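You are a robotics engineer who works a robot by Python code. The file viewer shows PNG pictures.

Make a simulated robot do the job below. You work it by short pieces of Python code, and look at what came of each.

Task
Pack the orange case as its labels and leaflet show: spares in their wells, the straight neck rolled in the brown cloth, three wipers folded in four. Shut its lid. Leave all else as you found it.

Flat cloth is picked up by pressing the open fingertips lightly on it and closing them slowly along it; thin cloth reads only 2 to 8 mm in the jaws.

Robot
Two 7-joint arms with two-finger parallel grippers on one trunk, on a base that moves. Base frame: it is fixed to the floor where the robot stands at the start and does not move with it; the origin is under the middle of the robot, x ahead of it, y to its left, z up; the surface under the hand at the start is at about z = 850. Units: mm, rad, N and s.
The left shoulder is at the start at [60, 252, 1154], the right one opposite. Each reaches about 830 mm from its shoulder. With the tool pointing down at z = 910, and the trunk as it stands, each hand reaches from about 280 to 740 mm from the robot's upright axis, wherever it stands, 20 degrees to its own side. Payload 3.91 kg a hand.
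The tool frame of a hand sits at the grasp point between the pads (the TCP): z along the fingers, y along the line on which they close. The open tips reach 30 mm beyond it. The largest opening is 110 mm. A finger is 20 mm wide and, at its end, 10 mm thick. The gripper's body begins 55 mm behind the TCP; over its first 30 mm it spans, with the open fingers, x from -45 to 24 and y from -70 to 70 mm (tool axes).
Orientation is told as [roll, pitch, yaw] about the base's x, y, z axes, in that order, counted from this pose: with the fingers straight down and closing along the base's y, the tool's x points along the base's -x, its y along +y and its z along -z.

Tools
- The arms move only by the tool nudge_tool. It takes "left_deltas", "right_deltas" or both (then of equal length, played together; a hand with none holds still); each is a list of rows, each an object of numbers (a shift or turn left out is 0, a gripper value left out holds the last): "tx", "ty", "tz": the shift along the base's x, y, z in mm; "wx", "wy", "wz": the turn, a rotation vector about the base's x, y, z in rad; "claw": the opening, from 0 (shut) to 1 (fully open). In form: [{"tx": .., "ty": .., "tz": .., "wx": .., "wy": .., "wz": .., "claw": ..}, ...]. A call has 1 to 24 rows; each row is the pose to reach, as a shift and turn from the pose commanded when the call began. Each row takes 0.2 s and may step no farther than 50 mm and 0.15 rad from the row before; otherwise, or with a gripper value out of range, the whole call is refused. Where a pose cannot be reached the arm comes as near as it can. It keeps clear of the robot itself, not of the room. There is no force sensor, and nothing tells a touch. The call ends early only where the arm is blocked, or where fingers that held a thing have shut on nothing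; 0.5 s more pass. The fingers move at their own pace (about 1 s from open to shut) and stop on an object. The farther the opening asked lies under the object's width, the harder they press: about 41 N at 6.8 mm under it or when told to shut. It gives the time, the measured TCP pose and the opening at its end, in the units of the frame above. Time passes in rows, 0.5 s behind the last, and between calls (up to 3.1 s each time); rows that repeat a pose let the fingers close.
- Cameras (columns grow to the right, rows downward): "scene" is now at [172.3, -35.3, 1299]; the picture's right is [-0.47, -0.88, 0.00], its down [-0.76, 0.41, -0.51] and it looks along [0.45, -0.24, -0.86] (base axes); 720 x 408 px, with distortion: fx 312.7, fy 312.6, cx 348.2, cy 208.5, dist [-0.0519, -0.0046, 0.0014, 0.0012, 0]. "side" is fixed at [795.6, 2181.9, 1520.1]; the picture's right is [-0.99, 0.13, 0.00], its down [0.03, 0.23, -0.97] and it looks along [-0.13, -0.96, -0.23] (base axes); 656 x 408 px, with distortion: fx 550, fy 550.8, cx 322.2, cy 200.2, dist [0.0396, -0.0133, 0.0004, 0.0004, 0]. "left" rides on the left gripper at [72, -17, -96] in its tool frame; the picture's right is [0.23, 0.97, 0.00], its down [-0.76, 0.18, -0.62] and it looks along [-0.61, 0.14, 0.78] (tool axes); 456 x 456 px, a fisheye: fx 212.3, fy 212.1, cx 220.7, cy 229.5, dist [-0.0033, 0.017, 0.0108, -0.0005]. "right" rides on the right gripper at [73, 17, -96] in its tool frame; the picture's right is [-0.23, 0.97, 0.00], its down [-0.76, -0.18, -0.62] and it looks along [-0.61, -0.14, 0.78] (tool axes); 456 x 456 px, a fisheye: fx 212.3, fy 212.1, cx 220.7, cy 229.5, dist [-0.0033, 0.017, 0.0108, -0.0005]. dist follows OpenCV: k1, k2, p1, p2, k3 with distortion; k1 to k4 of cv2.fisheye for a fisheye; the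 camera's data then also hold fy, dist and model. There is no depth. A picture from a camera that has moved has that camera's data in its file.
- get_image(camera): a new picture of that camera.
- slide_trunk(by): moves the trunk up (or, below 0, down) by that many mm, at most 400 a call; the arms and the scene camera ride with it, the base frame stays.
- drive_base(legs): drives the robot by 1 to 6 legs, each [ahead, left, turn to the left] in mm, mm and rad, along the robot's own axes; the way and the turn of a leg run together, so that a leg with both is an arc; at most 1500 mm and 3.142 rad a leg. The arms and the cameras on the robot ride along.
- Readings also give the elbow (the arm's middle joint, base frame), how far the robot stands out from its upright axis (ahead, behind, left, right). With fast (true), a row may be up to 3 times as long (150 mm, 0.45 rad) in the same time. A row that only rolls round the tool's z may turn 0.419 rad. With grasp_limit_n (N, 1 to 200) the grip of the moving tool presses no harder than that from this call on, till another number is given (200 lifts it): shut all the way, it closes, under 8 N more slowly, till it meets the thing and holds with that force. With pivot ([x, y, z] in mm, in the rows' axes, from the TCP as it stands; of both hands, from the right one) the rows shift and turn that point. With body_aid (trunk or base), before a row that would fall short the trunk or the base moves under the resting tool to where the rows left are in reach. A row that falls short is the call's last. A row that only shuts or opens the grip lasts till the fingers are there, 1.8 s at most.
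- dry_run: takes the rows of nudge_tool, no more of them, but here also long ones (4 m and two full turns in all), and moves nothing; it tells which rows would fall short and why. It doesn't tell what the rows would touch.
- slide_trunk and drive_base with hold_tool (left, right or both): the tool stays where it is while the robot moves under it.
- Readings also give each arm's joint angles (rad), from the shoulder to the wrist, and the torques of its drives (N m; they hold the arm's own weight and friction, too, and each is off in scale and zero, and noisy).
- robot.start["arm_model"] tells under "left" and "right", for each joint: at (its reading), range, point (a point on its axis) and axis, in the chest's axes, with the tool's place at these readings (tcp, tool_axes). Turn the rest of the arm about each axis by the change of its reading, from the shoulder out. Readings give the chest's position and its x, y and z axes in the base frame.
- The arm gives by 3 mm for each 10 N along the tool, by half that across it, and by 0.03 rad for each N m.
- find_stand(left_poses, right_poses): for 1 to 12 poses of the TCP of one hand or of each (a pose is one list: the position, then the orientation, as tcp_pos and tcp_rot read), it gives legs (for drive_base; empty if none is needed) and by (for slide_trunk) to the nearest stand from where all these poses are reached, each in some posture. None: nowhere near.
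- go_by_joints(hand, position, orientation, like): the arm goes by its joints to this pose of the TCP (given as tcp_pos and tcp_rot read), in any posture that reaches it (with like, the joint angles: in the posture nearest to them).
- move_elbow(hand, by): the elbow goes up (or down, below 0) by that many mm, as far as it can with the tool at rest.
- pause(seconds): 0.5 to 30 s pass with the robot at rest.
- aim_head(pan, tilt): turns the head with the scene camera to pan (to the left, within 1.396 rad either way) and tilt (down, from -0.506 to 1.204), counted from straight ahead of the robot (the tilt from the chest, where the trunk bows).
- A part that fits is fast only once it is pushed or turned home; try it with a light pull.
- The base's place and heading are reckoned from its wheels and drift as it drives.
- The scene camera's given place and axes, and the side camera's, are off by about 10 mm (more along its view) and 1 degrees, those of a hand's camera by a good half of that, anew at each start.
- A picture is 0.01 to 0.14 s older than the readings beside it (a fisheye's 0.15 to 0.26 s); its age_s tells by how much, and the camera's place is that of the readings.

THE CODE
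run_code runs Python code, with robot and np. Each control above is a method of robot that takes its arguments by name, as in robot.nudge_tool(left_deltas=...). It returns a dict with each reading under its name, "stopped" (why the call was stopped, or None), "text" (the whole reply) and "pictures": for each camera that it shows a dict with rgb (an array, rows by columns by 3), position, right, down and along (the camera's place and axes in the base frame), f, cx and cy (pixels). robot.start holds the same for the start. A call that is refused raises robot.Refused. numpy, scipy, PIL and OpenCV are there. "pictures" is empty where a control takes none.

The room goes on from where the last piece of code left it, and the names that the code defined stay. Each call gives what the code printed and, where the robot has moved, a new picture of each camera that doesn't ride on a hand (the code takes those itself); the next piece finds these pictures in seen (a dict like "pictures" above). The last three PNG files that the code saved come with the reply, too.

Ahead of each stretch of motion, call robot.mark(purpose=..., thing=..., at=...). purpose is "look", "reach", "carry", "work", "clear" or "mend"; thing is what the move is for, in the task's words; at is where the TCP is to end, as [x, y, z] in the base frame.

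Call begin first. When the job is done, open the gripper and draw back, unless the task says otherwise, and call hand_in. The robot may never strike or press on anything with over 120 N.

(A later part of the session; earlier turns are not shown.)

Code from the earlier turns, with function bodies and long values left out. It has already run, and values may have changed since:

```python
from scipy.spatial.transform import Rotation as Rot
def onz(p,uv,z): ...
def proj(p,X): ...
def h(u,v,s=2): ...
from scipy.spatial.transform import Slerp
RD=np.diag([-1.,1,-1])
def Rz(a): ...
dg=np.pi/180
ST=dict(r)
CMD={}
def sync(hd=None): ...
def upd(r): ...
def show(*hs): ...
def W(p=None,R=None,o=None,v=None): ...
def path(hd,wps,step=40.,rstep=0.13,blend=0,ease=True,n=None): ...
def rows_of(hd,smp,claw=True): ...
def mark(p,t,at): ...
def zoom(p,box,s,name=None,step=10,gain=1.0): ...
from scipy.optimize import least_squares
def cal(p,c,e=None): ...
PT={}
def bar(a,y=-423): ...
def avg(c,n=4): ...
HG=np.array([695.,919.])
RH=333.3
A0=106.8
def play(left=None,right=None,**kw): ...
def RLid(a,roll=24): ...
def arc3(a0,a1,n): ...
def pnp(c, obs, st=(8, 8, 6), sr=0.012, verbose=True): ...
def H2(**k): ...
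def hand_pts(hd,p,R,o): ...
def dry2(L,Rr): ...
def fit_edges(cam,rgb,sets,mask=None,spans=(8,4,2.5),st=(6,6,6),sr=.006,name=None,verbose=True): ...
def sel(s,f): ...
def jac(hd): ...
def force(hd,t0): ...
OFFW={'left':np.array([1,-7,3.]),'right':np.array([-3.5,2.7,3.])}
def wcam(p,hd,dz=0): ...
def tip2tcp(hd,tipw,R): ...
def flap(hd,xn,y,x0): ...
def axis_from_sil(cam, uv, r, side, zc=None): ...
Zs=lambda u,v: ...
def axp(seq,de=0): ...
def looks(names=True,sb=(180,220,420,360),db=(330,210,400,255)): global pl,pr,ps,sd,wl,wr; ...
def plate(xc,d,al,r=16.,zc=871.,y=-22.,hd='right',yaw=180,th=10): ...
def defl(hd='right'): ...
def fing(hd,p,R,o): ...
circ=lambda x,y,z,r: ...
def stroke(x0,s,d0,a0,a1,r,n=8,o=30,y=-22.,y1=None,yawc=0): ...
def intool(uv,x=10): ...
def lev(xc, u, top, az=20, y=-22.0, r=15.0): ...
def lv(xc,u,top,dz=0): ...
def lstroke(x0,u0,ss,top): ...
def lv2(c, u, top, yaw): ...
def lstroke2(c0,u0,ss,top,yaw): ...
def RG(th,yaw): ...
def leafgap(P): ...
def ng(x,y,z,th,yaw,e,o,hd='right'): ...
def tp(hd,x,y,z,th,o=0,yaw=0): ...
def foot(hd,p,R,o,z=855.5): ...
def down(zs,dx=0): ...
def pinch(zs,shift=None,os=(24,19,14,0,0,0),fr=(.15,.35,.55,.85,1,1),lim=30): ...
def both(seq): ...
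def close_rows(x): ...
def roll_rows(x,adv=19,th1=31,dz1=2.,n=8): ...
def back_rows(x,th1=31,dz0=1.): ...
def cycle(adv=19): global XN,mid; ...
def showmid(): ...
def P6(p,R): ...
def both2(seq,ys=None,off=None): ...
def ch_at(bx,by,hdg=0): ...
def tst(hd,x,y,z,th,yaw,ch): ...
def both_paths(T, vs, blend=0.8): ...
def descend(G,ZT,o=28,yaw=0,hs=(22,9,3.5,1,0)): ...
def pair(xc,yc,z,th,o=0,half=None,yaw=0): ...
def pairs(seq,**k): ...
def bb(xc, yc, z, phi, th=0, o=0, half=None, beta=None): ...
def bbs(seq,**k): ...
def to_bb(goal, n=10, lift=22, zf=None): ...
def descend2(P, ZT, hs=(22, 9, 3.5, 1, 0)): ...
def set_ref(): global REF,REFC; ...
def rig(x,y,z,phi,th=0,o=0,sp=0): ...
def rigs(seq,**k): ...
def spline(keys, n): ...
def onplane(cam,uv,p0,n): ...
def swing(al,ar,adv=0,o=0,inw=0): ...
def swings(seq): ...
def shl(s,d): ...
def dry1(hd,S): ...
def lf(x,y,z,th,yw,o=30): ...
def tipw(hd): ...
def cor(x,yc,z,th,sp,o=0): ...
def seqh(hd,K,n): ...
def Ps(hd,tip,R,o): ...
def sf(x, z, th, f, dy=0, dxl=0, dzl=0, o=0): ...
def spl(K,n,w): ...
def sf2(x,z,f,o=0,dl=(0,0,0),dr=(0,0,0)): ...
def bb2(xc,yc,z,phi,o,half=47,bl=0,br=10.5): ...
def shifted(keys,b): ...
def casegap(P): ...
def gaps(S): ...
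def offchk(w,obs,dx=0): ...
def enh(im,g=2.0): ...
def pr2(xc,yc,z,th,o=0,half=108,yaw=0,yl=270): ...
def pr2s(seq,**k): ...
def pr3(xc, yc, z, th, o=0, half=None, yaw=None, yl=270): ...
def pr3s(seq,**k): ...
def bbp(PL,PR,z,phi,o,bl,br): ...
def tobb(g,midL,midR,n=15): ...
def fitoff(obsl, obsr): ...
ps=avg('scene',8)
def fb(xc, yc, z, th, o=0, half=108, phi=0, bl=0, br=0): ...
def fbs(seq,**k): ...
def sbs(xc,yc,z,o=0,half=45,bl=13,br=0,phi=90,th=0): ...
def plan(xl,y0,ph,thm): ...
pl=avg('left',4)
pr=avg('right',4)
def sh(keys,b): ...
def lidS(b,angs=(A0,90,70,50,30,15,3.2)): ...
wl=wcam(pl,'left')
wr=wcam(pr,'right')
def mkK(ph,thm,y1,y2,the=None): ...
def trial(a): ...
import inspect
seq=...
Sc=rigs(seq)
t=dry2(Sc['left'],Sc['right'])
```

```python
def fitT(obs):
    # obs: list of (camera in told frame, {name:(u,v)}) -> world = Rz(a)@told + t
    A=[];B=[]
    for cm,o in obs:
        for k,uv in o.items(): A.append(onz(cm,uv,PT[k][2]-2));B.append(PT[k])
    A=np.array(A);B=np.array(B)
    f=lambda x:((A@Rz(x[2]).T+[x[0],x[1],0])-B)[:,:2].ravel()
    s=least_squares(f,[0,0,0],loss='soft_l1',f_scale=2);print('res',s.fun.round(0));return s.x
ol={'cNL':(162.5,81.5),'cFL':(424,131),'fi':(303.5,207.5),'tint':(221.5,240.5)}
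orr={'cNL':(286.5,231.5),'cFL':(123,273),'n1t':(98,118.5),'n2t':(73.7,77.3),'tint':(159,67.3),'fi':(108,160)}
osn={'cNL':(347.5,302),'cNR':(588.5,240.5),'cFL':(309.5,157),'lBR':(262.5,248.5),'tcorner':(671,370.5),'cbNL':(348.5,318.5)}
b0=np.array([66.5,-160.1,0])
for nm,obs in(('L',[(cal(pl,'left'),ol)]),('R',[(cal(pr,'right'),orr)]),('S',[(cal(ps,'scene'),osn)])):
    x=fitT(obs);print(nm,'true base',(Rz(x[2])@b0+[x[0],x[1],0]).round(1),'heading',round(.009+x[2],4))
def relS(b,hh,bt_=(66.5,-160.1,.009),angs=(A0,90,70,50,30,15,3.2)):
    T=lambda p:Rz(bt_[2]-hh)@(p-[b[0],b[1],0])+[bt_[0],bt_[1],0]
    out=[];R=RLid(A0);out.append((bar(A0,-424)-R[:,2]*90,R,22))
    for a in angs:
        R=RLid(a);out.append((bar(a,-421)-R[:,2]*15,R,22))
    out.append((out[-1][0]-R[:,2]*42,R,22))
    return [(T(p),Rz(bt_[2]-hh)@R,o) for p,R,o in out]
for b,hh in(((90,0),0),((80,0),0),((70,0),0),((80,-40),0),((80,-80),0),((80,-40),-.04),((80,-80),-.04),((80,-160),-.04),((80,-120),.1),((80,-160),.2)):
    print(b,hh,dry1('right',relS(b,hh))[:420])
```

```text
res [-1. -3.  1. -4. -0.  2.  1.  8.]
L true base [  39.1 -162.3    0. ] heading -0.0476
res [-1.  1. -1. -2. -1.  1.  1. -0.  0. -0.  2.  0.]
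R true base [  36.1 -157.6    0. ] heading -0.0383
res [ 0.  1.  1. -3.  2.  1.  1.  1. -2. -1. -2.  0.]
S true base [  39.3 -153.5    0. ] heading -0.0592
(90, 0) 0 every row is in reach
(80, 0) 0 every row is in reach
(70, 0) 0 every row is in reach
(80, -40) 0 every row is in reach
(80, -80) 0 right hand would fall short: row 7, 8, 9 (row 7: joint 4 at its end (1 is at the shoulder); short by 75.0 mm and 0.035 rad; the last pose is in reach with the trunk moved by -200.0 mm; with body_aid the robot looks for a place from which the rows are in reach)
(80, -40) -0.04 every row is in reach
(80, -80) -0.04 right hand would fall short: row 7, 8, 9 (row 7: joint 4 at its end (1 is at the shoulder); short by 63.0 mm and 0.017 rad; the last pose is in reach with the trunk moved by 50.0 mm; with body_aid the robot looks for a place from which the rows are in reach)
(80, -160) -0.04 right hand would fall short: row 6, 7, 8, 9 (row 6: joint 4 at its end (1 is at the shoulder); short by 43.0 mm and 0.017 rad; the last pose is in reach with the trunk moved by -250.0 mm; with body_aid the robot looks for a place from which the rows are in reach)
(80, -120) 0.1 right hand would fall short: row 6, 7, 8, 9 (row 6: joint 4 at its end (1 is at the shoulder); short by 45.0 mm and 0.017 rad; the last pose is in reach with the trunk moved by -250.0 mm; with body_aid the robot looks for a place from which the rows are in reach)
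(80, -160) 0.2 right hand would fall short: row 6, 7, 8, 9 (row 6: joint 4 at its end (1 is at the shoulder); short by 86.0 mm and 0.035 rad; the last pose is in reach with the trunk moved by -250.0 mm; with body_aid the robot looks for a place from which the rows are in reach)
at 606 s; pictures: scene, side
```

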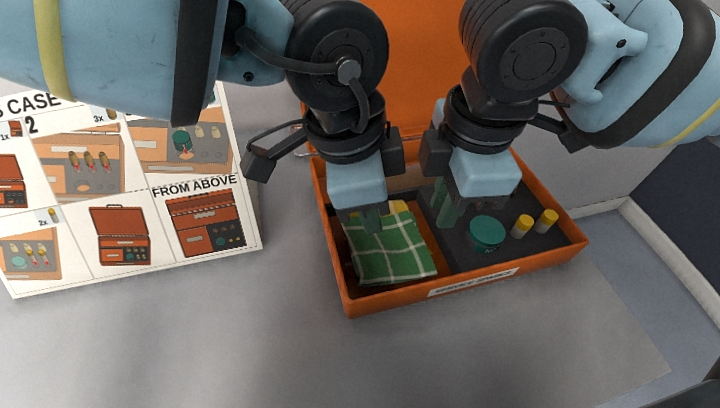

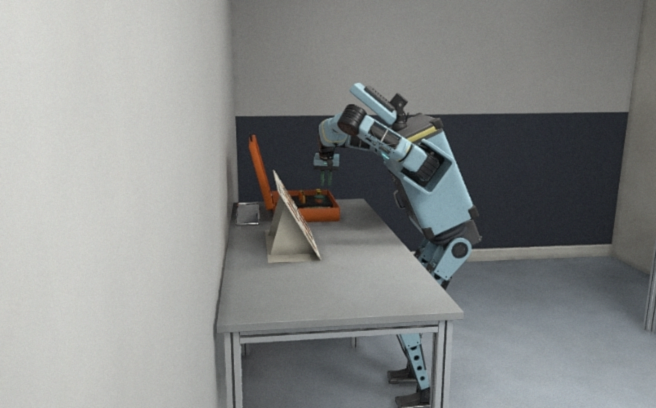

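```python
for b in((40,0),(50,0),(60,0),(70,0),(70,20),(60,20),(50,-20),(60,-20),(70,-20),(80,-20),(50,-40),(60,-40),(70,-40),(40,-60),(50,-60),(60,-60),(40,-80),(30,-100)):
    print(b,dry1('right',relS(b,-.045))[:150])
```

```text
(40, 0) right hand would fall short: row 1, 2 (row 1: the arm is stretched; short by 22.0 mm and 0.035 rad; another posture of the arm reaches the last pose; 
(50, 0) right hand would fall short: row 1, 2 (row 1: the arm is stretched; short by 12.0 mm and 0.017 rad; another posture of the arm reaches the last pose; 
(60, 0) right hand would fall short: row 2 (row 2: the arm is stretched; short by 58.0 mm and 0.0 rad; another posture of the arm reaches the last pose; with 
(70, 0) every row is in reach
(70, 20) right hand would fall short: row 1, 2, 3, 4, 5, 6, 7, 8, 9 (row 1: the arm is stretched; short by 4.0 mm and 0.0 rad; another posture of the arm reach
(60, 20) right hand would fall short: row 1, 2 (row 1: the arm is stretched; short by 13.0 mm and 0.017 rad; another posture of the arm reaches the last pose; 
(50, -20) right hand would fall short: row 2 (row 2: the arm is stretched; short by 57.0 mm and 0.0 rad; another posture of the arm reaches the last pose; with 
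(60, -20) every row is in reach
(70, -20) every row is in reach
(80, -20) every row is in reach
(50, -40) every row is in reach
(60, -40) every row is in reach
(70, -40) every row is in reach
(40, -60) right hand would fall short: row 2 (row 2: the arm is stretched; short by 10.0 mm and 0.0 rad; another posture of the arm reaches the last pose; with 
(50, -60) every row is in reach
(60, -60) every row is in reach
(40, -80) every row is in reach
(30, -100) right hand would fall short: row 9 (row 9: joint 4 at its end (1 is at the shoulder); short by 32.0 mm and 0.0 rad; the last pose is in reach with the
at 606 s; pictures: scene, side
```

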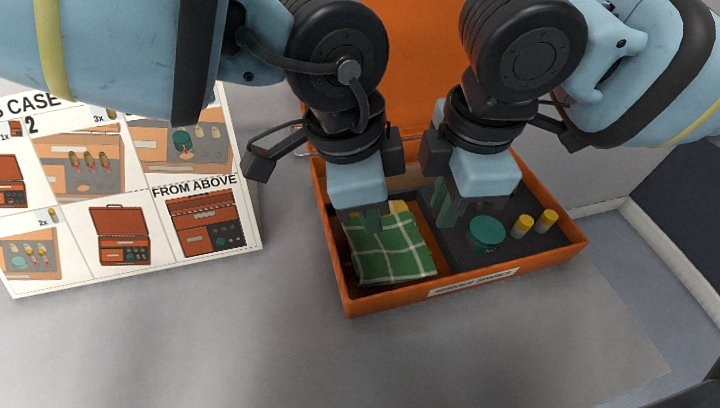

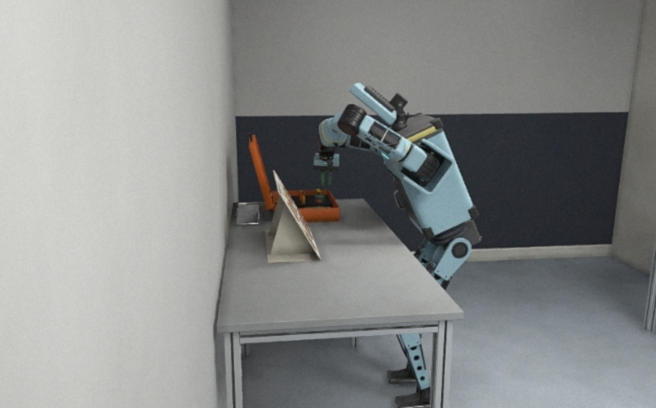

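```python
mark('reach','lid of the orange case',CMD['right'][0]+[28,127,0])
r=upd(robot.drive_base(legs=[[29,127,0]]));sync();show()
looks(sb=(340,120,680,380),db=(280,140,350,225))
zoom(ps,(0,80,720,408),2,'s.png',gain=1.3)
```

```text
left pos [513.8, -111.5, 1041.7] rot [0.033, -0.227, -1.689] open 19.5 elb [433.1, 209.9, 1337.0] 
   q [2.608, 0.024, -2.019, 1.691, -0.911, 0.923, 2.805] tq [14.66, 6.9, 6.43, -4.43, 0.3, -0.36, -0.36] 
   cmd [ 513.8 -111.5 1041.7]
right pos [506.0, -210.5, 1043.4] rot [-0.037, 0.002, 1.457] open 19.1 elb [410.1, -499.0, 1182.1] 
   q [2.08, 0.82, -1.412, 2.157, 1.7, -1.721, -0.096] tq [12.46, -0.14, 8.6, -0.77, -0.06, 0.08, -0.08] 
   cmd [ 506.  -210.5 1043.4]
t 607.6 stopped None base [94.7, -26.2, 0.015] chest [136.3, -29.1, 1166.6]
at 608 s; pictures: scene, side, lr.png, sd.png, s.png
```

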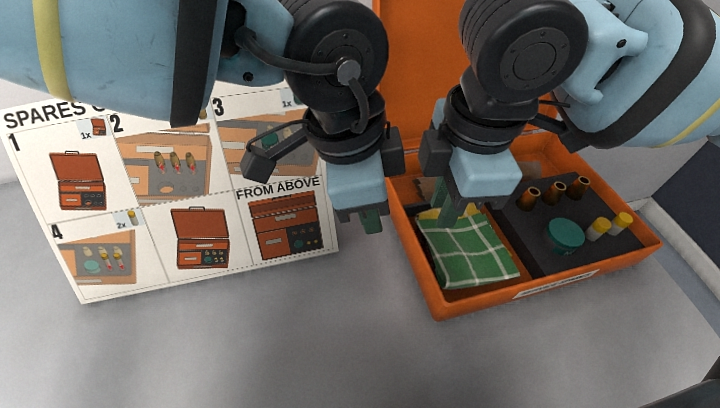

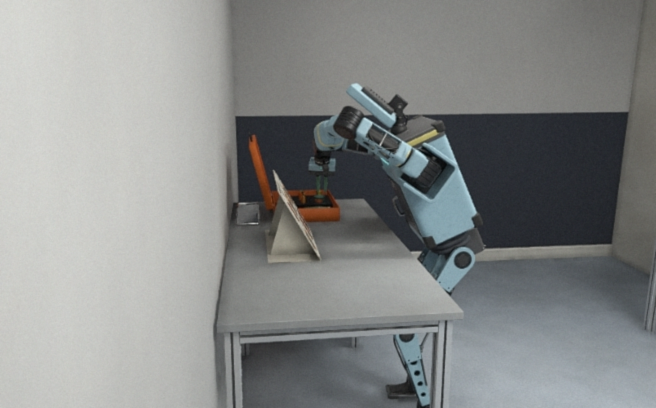

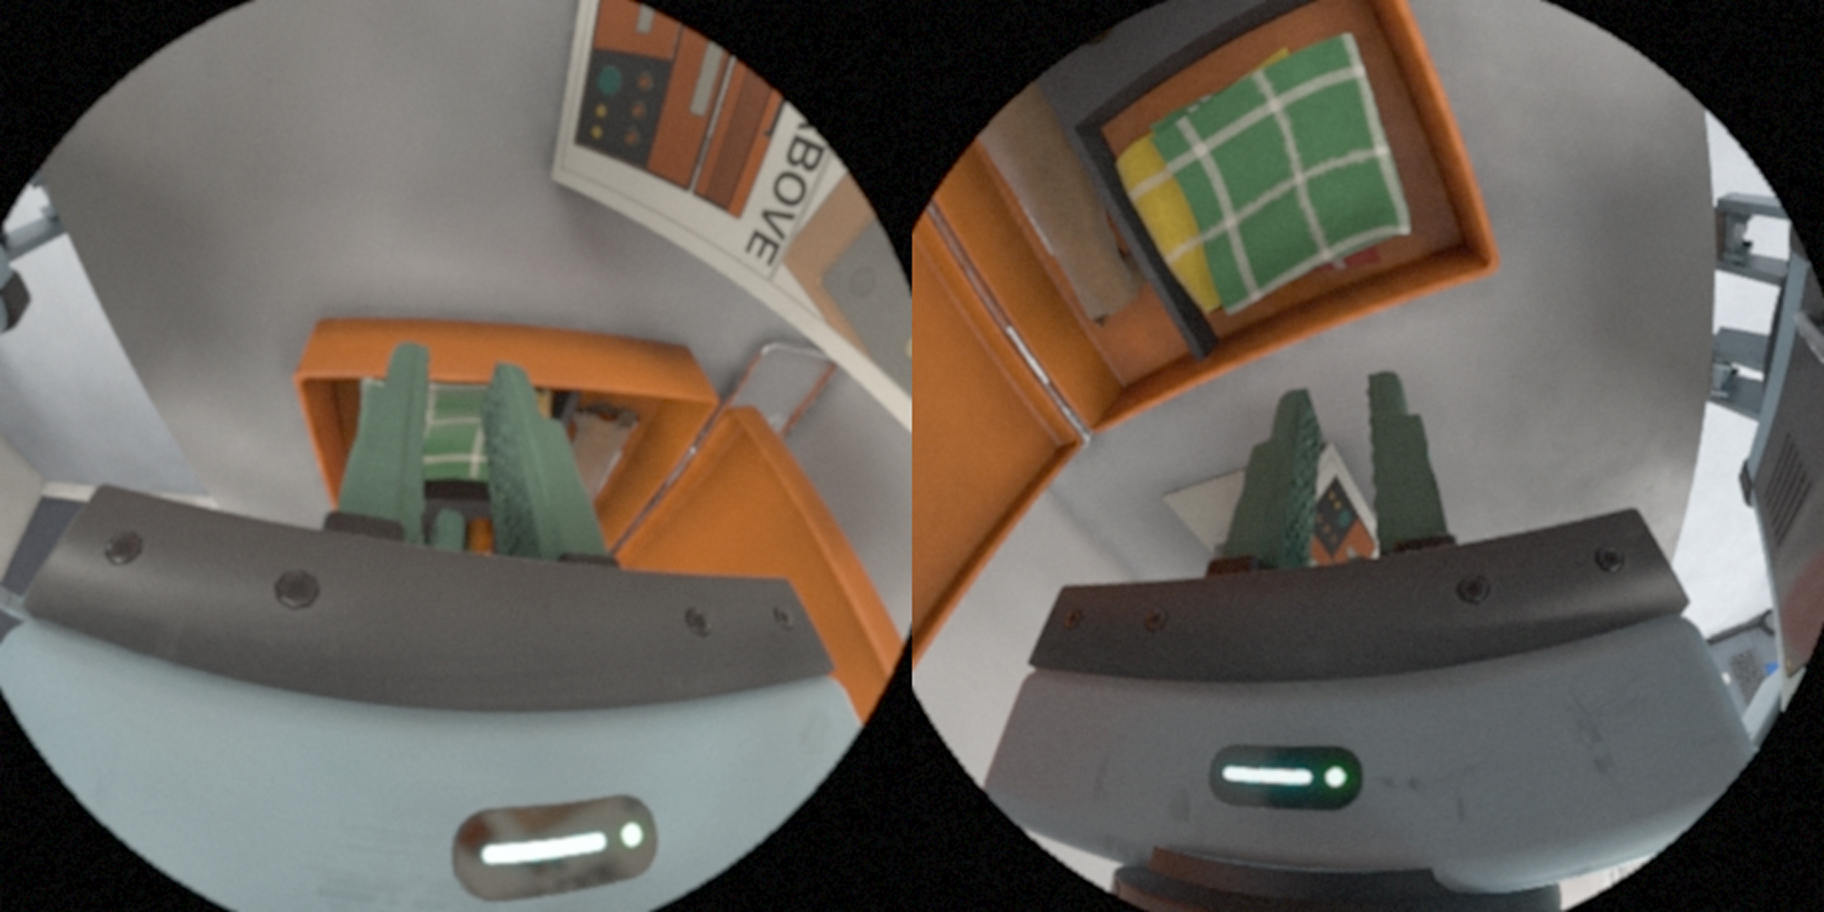

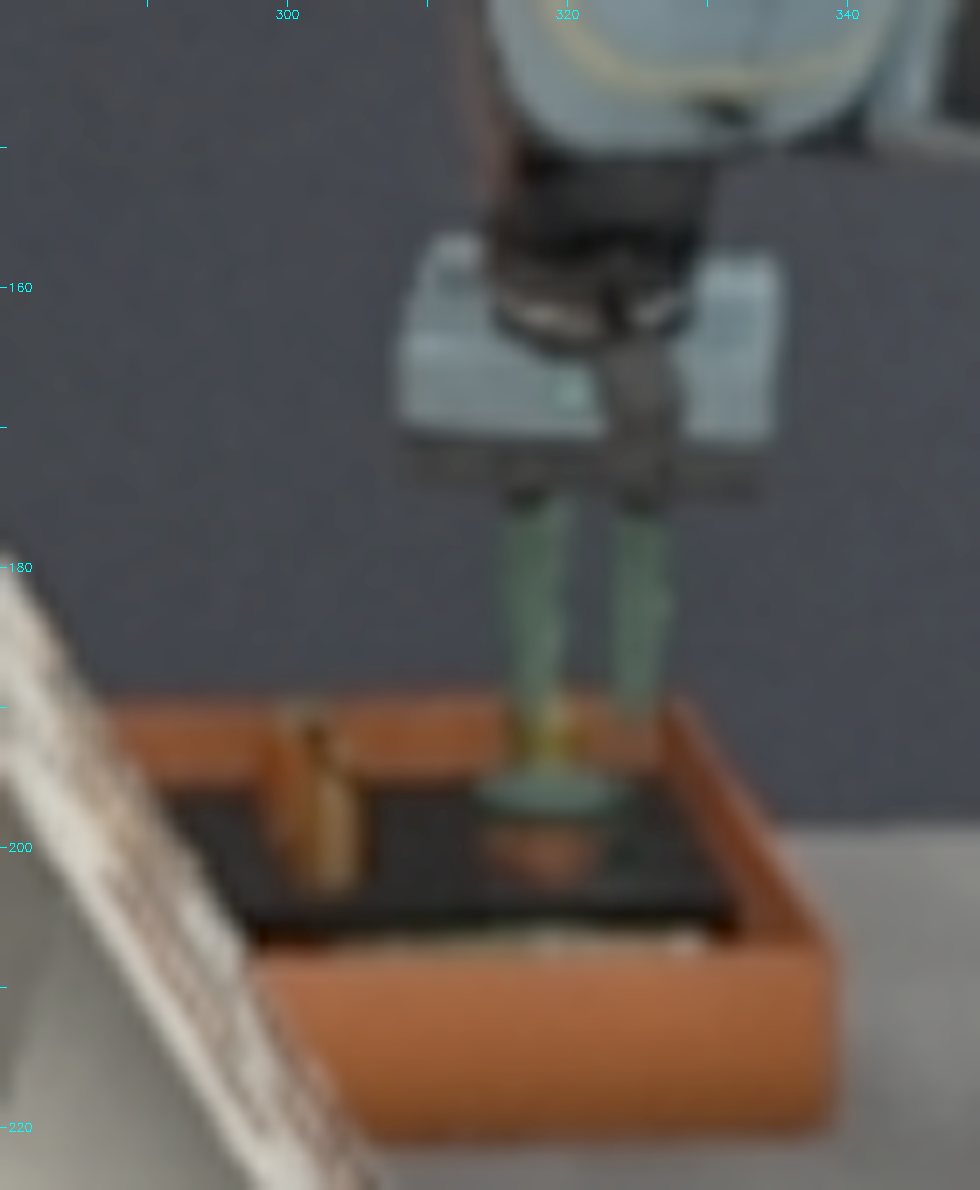

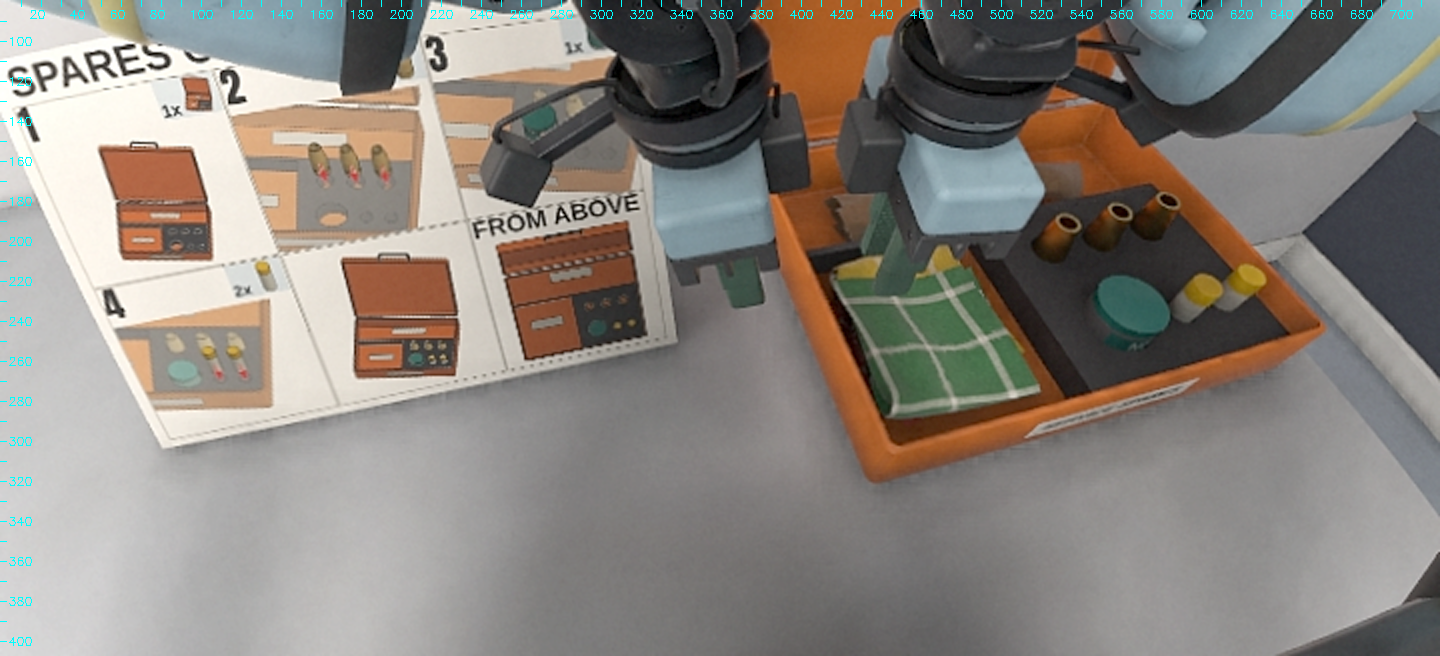

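```python
ol={'cNL':h(294,378),'cFL':h(718,402),'lBR':h(552,176)}
orr={'cNL':h(1498-912,270),'cFL':h(1096-912,432),'fi':h(1076-912,128),'lBR':h(1331-912,443)}
osn={'cNL':(443.5,304.5),'cNR':(663,241.5),'lBR':(338,250),'lBL':(80.5,303)}
b0=np.array([94.7,-26.2,0]);XT={}
for nm,obs in(('L',[(cal(pl,'left'),ol)]),('R',[(cal(pr,'right'),orr)]),('S',[(cal(ps,'scene'),osn)])):
    x=fitT(obs);XT[nm]=x;print(nm,'true base',(Rz(x[2])@b0+[x[0],x[1],0]).round(1),'heading',round(.015+x[2],4),'handle told',(Rz(-x[2])@(bar(A0,-423)-[x[0],x[1],0])).round(1),'closed',(Rz(-x[2])@(bar(3.2,-423)-[x[0],x[1],0])).round(1))
print(bar(A0),bar(3.2))
```

```text
res [-0. -2. -1. -0.  1.  3.]
L true base [ 79.3 -20.1   0. ] heading -0.0527 handle told [ 832.3 -380.  1238.1] closed [ 404.2 -409.   937.6]
res [-0. -1. -2. -0.  0.  0.  1.  1.]
R true base [ 74.2 -23.5   0. ] heading -0.0365 handle told [ 831.4 -388.3 1238.1] closed [ 402.8 -410.4  937.6]
res [-1.  0.  0. -8.  0. -0.  0.  3.]
S true base [ 74.2 -23.9   0. ] heading -0.0537 handle told [ 837.6 -375.1 1238.1] closed [ 409.5 -404.5  937.6]
[ 791.3 -423.  1238.1] [ 362.2 -423.   937.6]
at 608 s; pictures: none, as the robot has not moved
```

```python
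xT=XT['R'].copy()
def TW(p,R,o): return (Rz(-xT[2])@(np.array(p,float)-[xT[0],xT[1],0])-[0,0,1.3],Rz(-xT[2])@R,o)
Rg=RLid(A0)
p1,R1,_=TW(bar(A0,-424)-Rg[:,2]*90,Rg,24)
pm=(CMD['right'][0]+p1)/2+[-35,-15,25]
Sr=path('right',[W(pm,Slerp([0,1],Rot.from_matrix([CMD['right'][1],R1]))(.5).as_matrix(),22,None),W(p1,R1,24,None)],step=42,blend=2)
Rl=Rz(-125*dg)@RD
Sl=path('left',[W([440,110,1090],Rl,30,None)],step=30,n=len(Sr))
print(len(Sr),len(Sl),dry2(Sl,Sr))
print('leaf',min(leafgap(hand_pts('left',Rz(xT[2])@a[0]+[xT[0],xT[1],0],a[1],a[2])) for a in Sl))
print('case',{k:round(min(casegap(hand_pts('right',Rz(xT[2])@a[0]+[xT[0],xT[1],0],Rz(xT[2])@a[1],a[2]))[k] for a in Sr)) for k in('near','left','parts','lid')})
A=[TW(*a) for a in arc3(A0,3.2,8)]
print(dry1('right',Sr+[TW(bar(A0,-424)-Rg[:,2]*15,Rg,24)]+A+[(A[-1][0]-A[-1][1][:,2]*45,A[-1][1],20)]))
```

```text
12 12 every row is in reach
leaf 120
case {'near': 126, 'left': 109, 'parts': 206, 'lid': 13}
every row is in reach
at 608 s; pictures: scene, side
```

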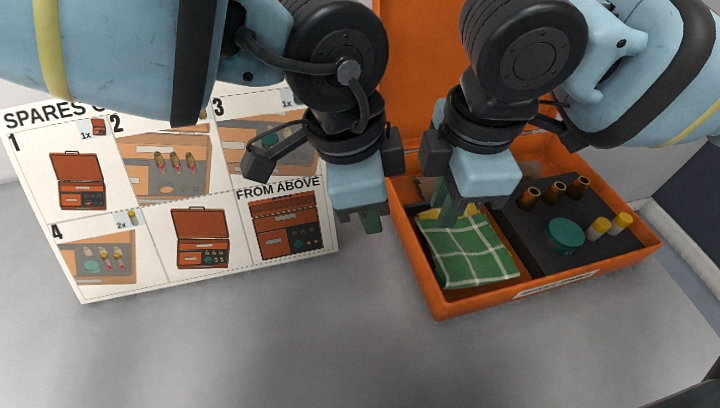

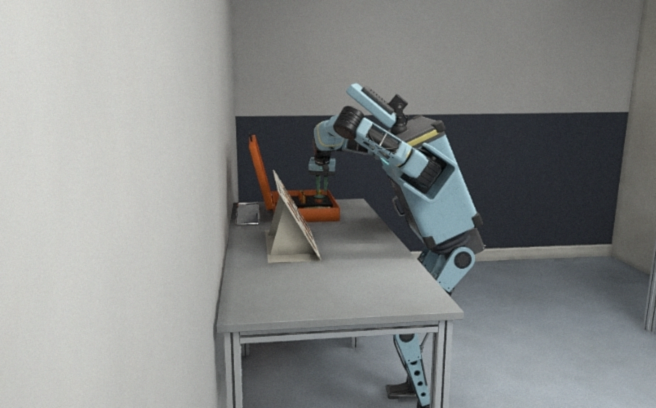

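```python
mark('reach','handle of the lid',TW(bar(A0,-424)-Rg[:,2]*15,Rg,24)[0])
play(left=Sl,right=Sr);show()
pr=avg('right',4);sd=avg('side',6);ps=avg('scene',3)
cr=cal(pr,'right')
for k in('hL','hR','lidTL','cFL','cNL','cFR','cNR','tint','n1t'):
    print(k,np.array(proj(cr,TW(PT[k],np.eye(3),0)[0])).round(1))
zoom(pr,(0,0,456,456),3,'zr.png',gain=1.3)
zoom(ps,(370,110,680,330),4,'s.png',gain=1.4)
zoom(sd,(225,90,315,180),10,'sd.png',gain=1.3)
```

```text
left pos [440.0, 110.6, 1090.4] rot [-0.003, -0.001, -2.18] open 28.5 elb [372.9, 408.1, 1327.1] 
   q [2.672, 0.654, -1.866, 2.238, -1.065, 1.37, 2.395] tq [11.5, 1.39, 5.88, -4.12, 0.26, -0.34, -0.43] 
   cmd [ 440.  110. 1090.]
right pos [779.4, -427.3, 1298.1] rot [-0.777, -0.302, 1.914] open 25.4 elb [414.0, -472.0, 1255.8] 
   q [2.318, 0.71, -1.089, 0.723, 1.658, -1.51, -1.686] tq [17.25, -2.87, 5.64, 2.92, 0.38, 0.62, -0.07] 
   cmd [ 778.4 -428.7 1297.9]
t 611.2 stopped None base [94.8, -25.7, 0.015] chest [136.6, -27.7, 1167.4]
hL [230.2 202.8]
hR [202.8 120.4]
lidTL [262.6 241. ]
cFL [352.5 155.9]
cNL [458.  214.4]
cFR [409.  -61.1]
cNR [658.9  30.3]
tint [523.5 112.9]
n1t [473.1  97.2]
at 611 s; pictures: scene, side, zr.png, s.png, sd.png
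```

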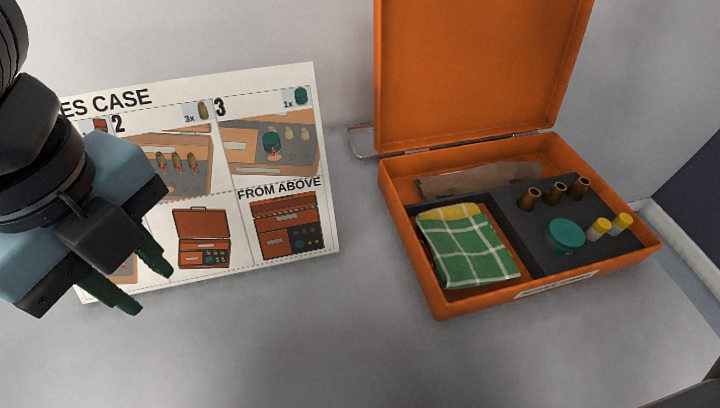

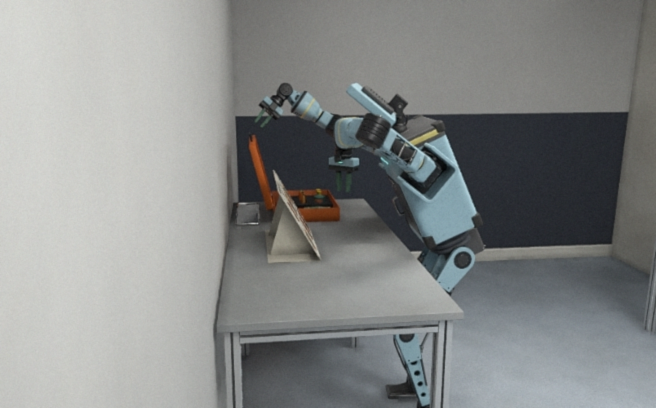

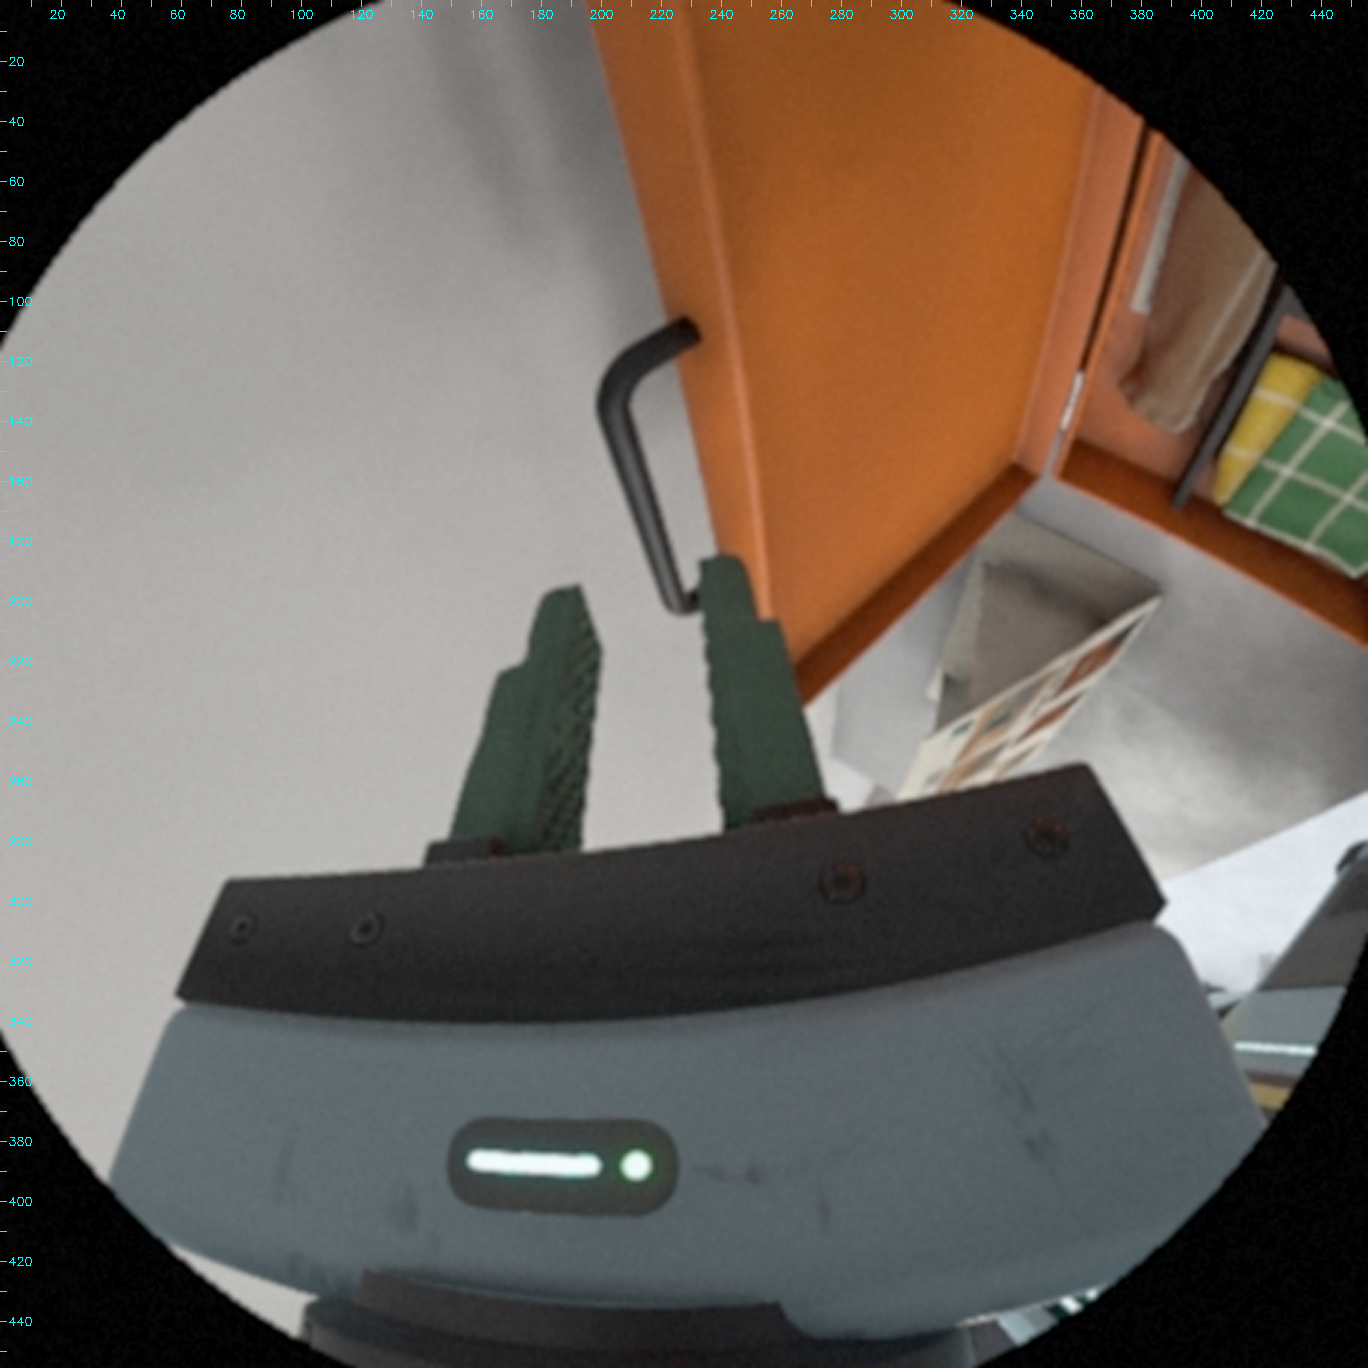

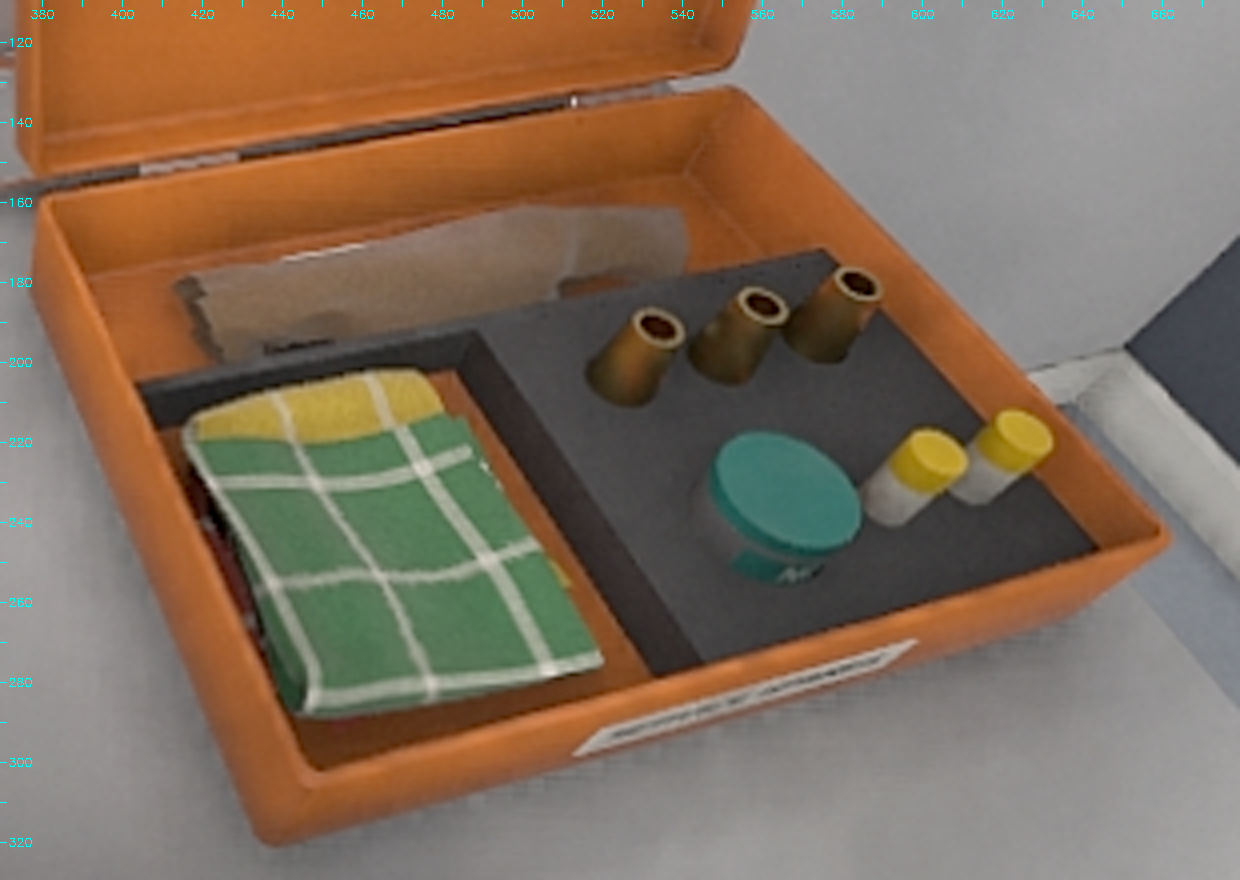

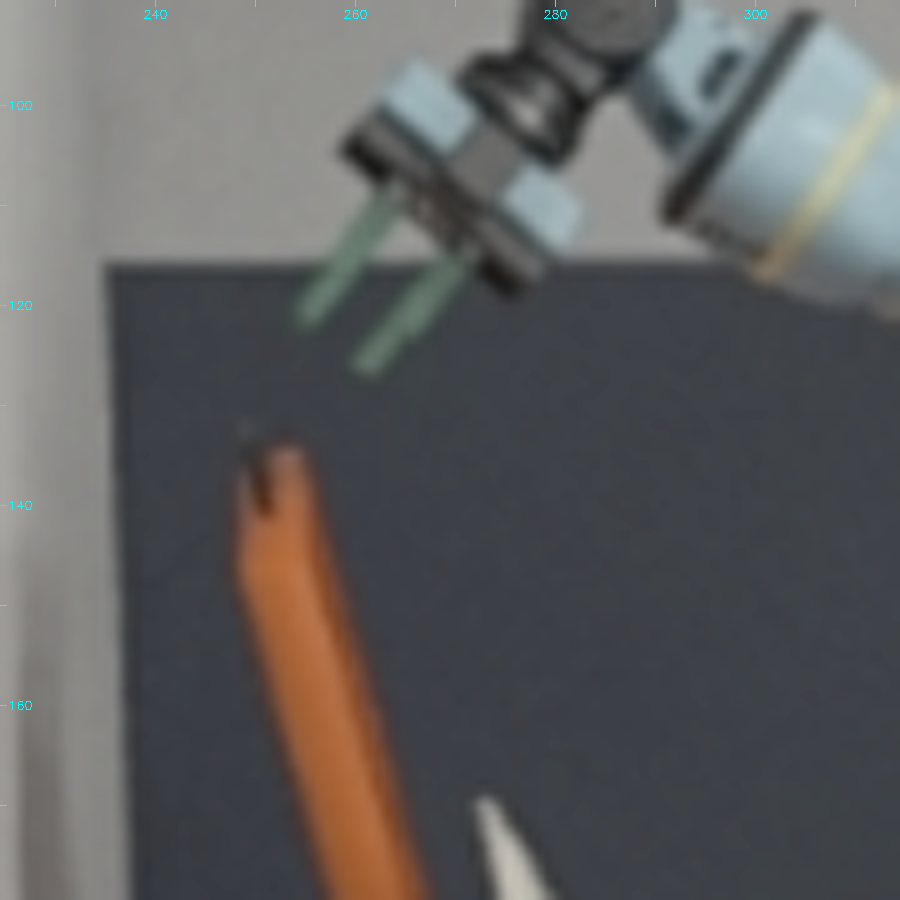

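```python
g=pr['rgb'].astype(float).mean(2)
pts=[]
for v in range(142,196,6):
    u0=int(207+(v-146)/3);r=g[v,u0-10:u0+10];bg=np.median(np.r_[r[:2],r[-2:]]);d=np.where(r<bg*.68)[0]
    pts.append(((d[0]+d[-1])/2+u0-10,v,d[-1]-d[0]+1))
print(pts)
pts=np.array(pts,float)
ys=np.linspace(-360,-490,200)
def res(x):
    U=np.array([np.ravel(proj(cr,TW(bar(A0,y),np.eye(3),0)[0]+x)) for y in ys]);o=np.argsort(U[:,1])
    r=list((np.interp(pts[:,1],U[o,1],U[o,0])-pts[:,0])/1.)
    r+=list((np.ravel(proj(cr,TW(PT['cFL'],np.eye(3),0)[0]+x))-[350.3,158.3])/2)
    r+=list((np.ravel(proj(cr,TW(PT['hR'],np.eye(3),0)[0]+x))-[200.5,124])/2)
    return np.r_[r,x/[5,5,3]]
s=least_squares(res,np.zeros(3));dH=s.x;print(dH.round(1),s.fun.round(1),'in tool axes',(R1.T@dH).round(1))
print(defl('right'))
```

```text
[(np.float64(206.0), 142, np.int64(13)), (np.float64(207.5), 148, np.int64(12)), (np.float64(209.5), 154, np.int64(12)), (np.float64(211.5), 160, np.int64(12)), (np.float64(214.0), 166, np.int64(11)), (np.float64(215.5), 172, np.int64(10)), (np.float64(217.5), 178, np.int64(10)), (np.float64(219.5), 184, np.int64(10)), (np.float64(221.0), 190, np.int64(9))]
[2.9 3.2 2.3] [-0.3  0.2  0.2  0.2 -0.3  0.1  0.1  0.1  0.5  0.3 -0.7 -0.8  0.3  0.6  0.6  0.8] in tool axes [-2.7 -3.8  1.5]
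right defl [1.0, 1.4, 0.2] rot [-0.29, -0.04, 0.15]
None
at 611 s; pictures: none, as the robot has not moved
```

```python
pg,Rg1,_=TW(bar(A0,-424)-Rg[:,2]*15,Rg,24);pg=pg+dH
S=path('right',[W(pg-Rg1[:,2]*45,Rg1,24,22),W(pg,Rg1,22,16)],blend=.5)
print(len(S),dry1('right',S))
play(right=S);defl('right')
pr=avg('right',4);sd=avg('side',6)
zoom(pr,(120,80,340,300),5,'zr.png',gain=1.3)
zoom(sd,(225,100,295,170),12,'sd.png',gain=1.3)
```

```text
6 every row is in reach
right defl [0.6, 1.6, 0.1] rot [-0.22, 0.1, 0.24]
at 613 s; pictures: scene, side, zr.png, sd.png
```

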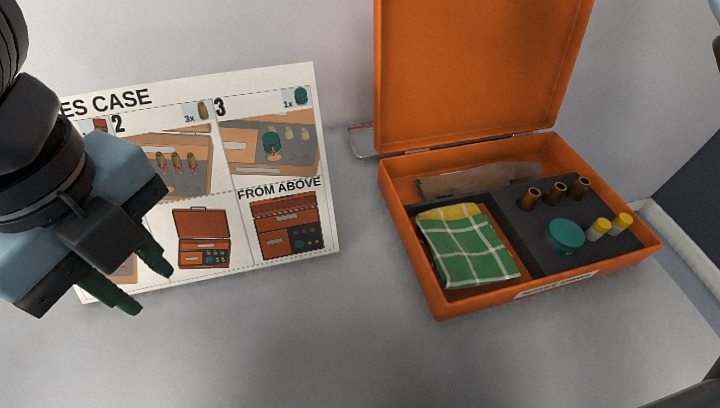

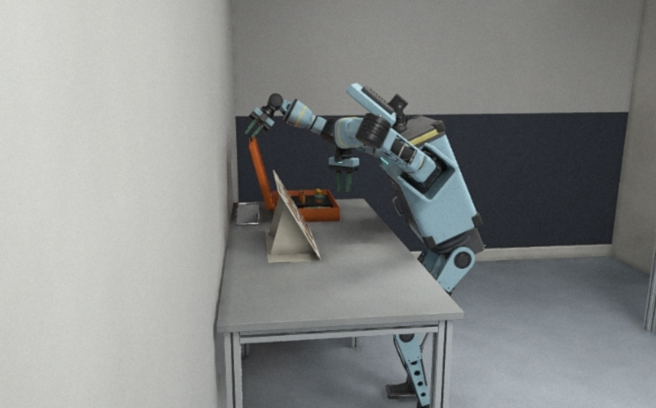

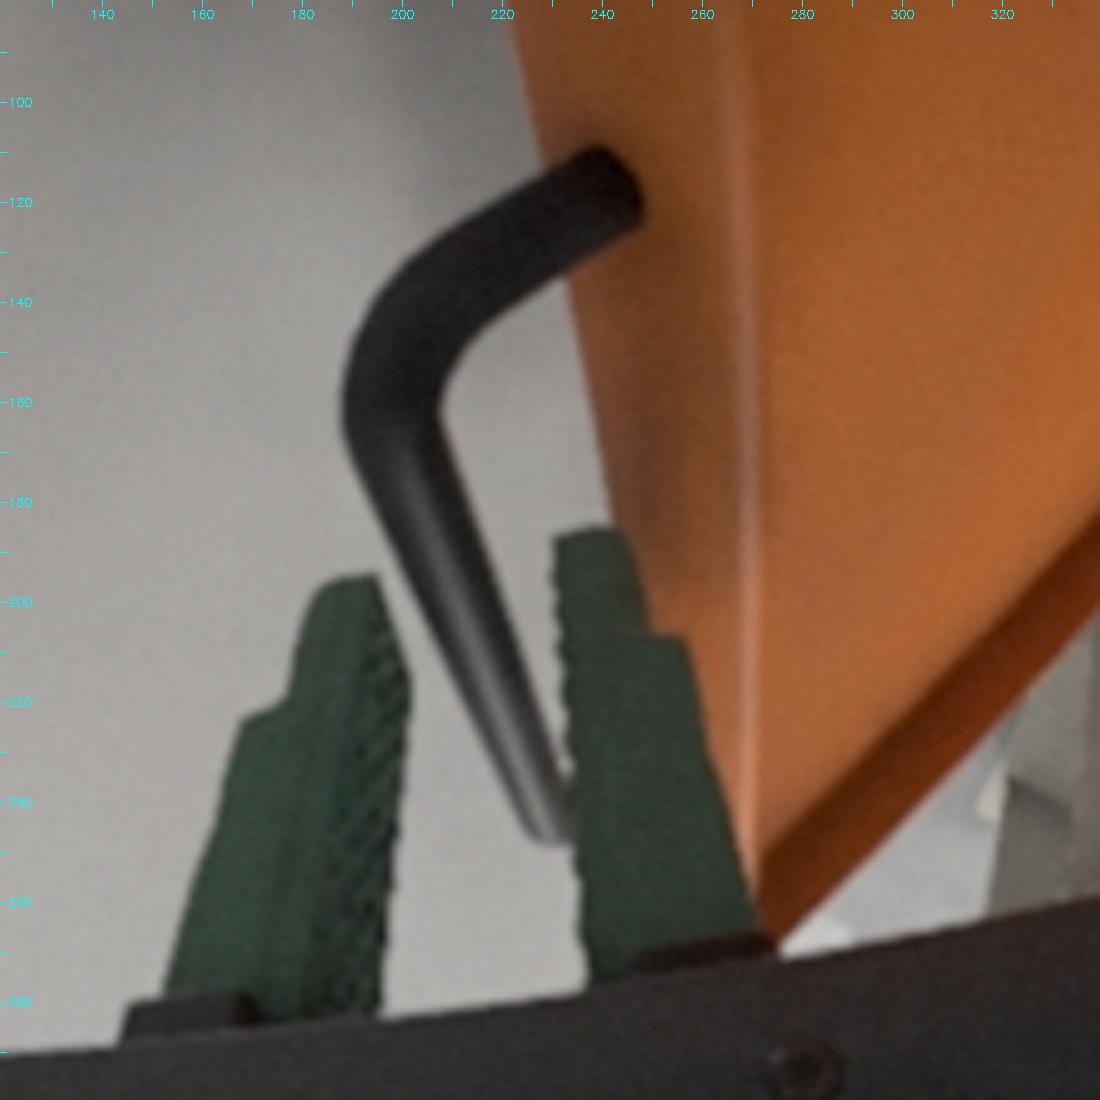

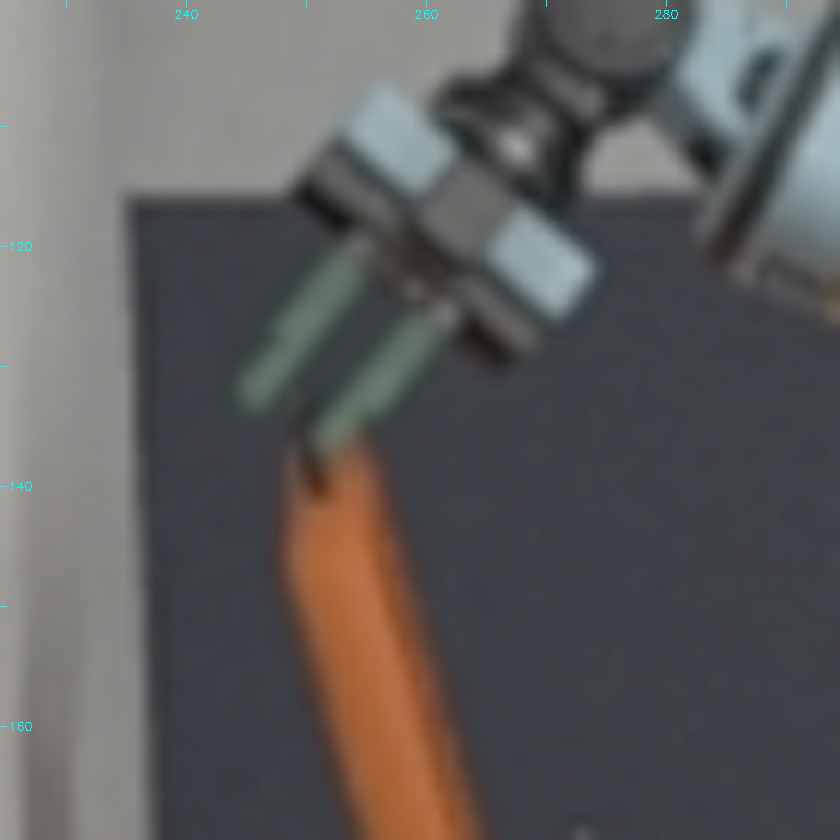

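```python
mark('work','lid of the orange case',TW(*arc3(A0,3.2,4)[-1])[0])
play(right=[(pg,Rg1,0)],grasp_limit_n=14);defl('right');show()
pr=avg('right',4);zoom(pr,(120,80,340,300),4,'zr.png',gain=1.3)
def arcT(a0,a1,n):
    w=np.ones(n);w[0]=w[-1]=.5;an=a0+(a1-a0)*np.cumsum(w)/w.sum();out=[]
    for a,s_ in zip(an,arc3(a0,a1,n)):
        p,R,o=TW(*s_);f=(a-3)/(A0-3);out.append((p+(dH+[0,0,1])*f+np.array([.5,1,0])*(1-f),R,0))
    return out
print(arcT(A0,A0-.01,2)[-1][0]-pg)
print(dry1('right',arcT(A0,3.2,22)))
```

```text
right defl [-1.2, 1.7, -1.4] rot [-0.24, 0.33, 0.02]
left pos [439.7, 110.6, 1090.6] rot [-0.003, -0.003, -2.18] open 28.5 elb [372.9, 408.1, 1327.1] 
   q [2.672, 0.654, -1.866, 2.238, -1.065, 1.37, 2.395] tq [12.32, 1.63, 6.53, -3.46, 0.3, -0.36, -0.36] 
   cmd [ 440.  110. 1090.]
right pos [824.3, -390.9, 1247.9] rot [-0.771, -0.305, 1.91] open 9.8 elb [439.9, -441.9, 1237.9] 
   q [2.229, 0.602, -1.084, 0.632, 1.627, -1.396, -1.716] tq [20.38, -1.25, 5.88, 3.17, -0.01, 2.06, -0.33] 
   cmd [ 825.5 -392.6 1249.3]
t 614.1 stopped None base [94.7, -25.7, 0.015] chest [136.3, -27.7, 1167.4]
[-0.1 -0.   0. ]
every row is in reach
at 614 s; pictures: scene, side, zr.png
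```

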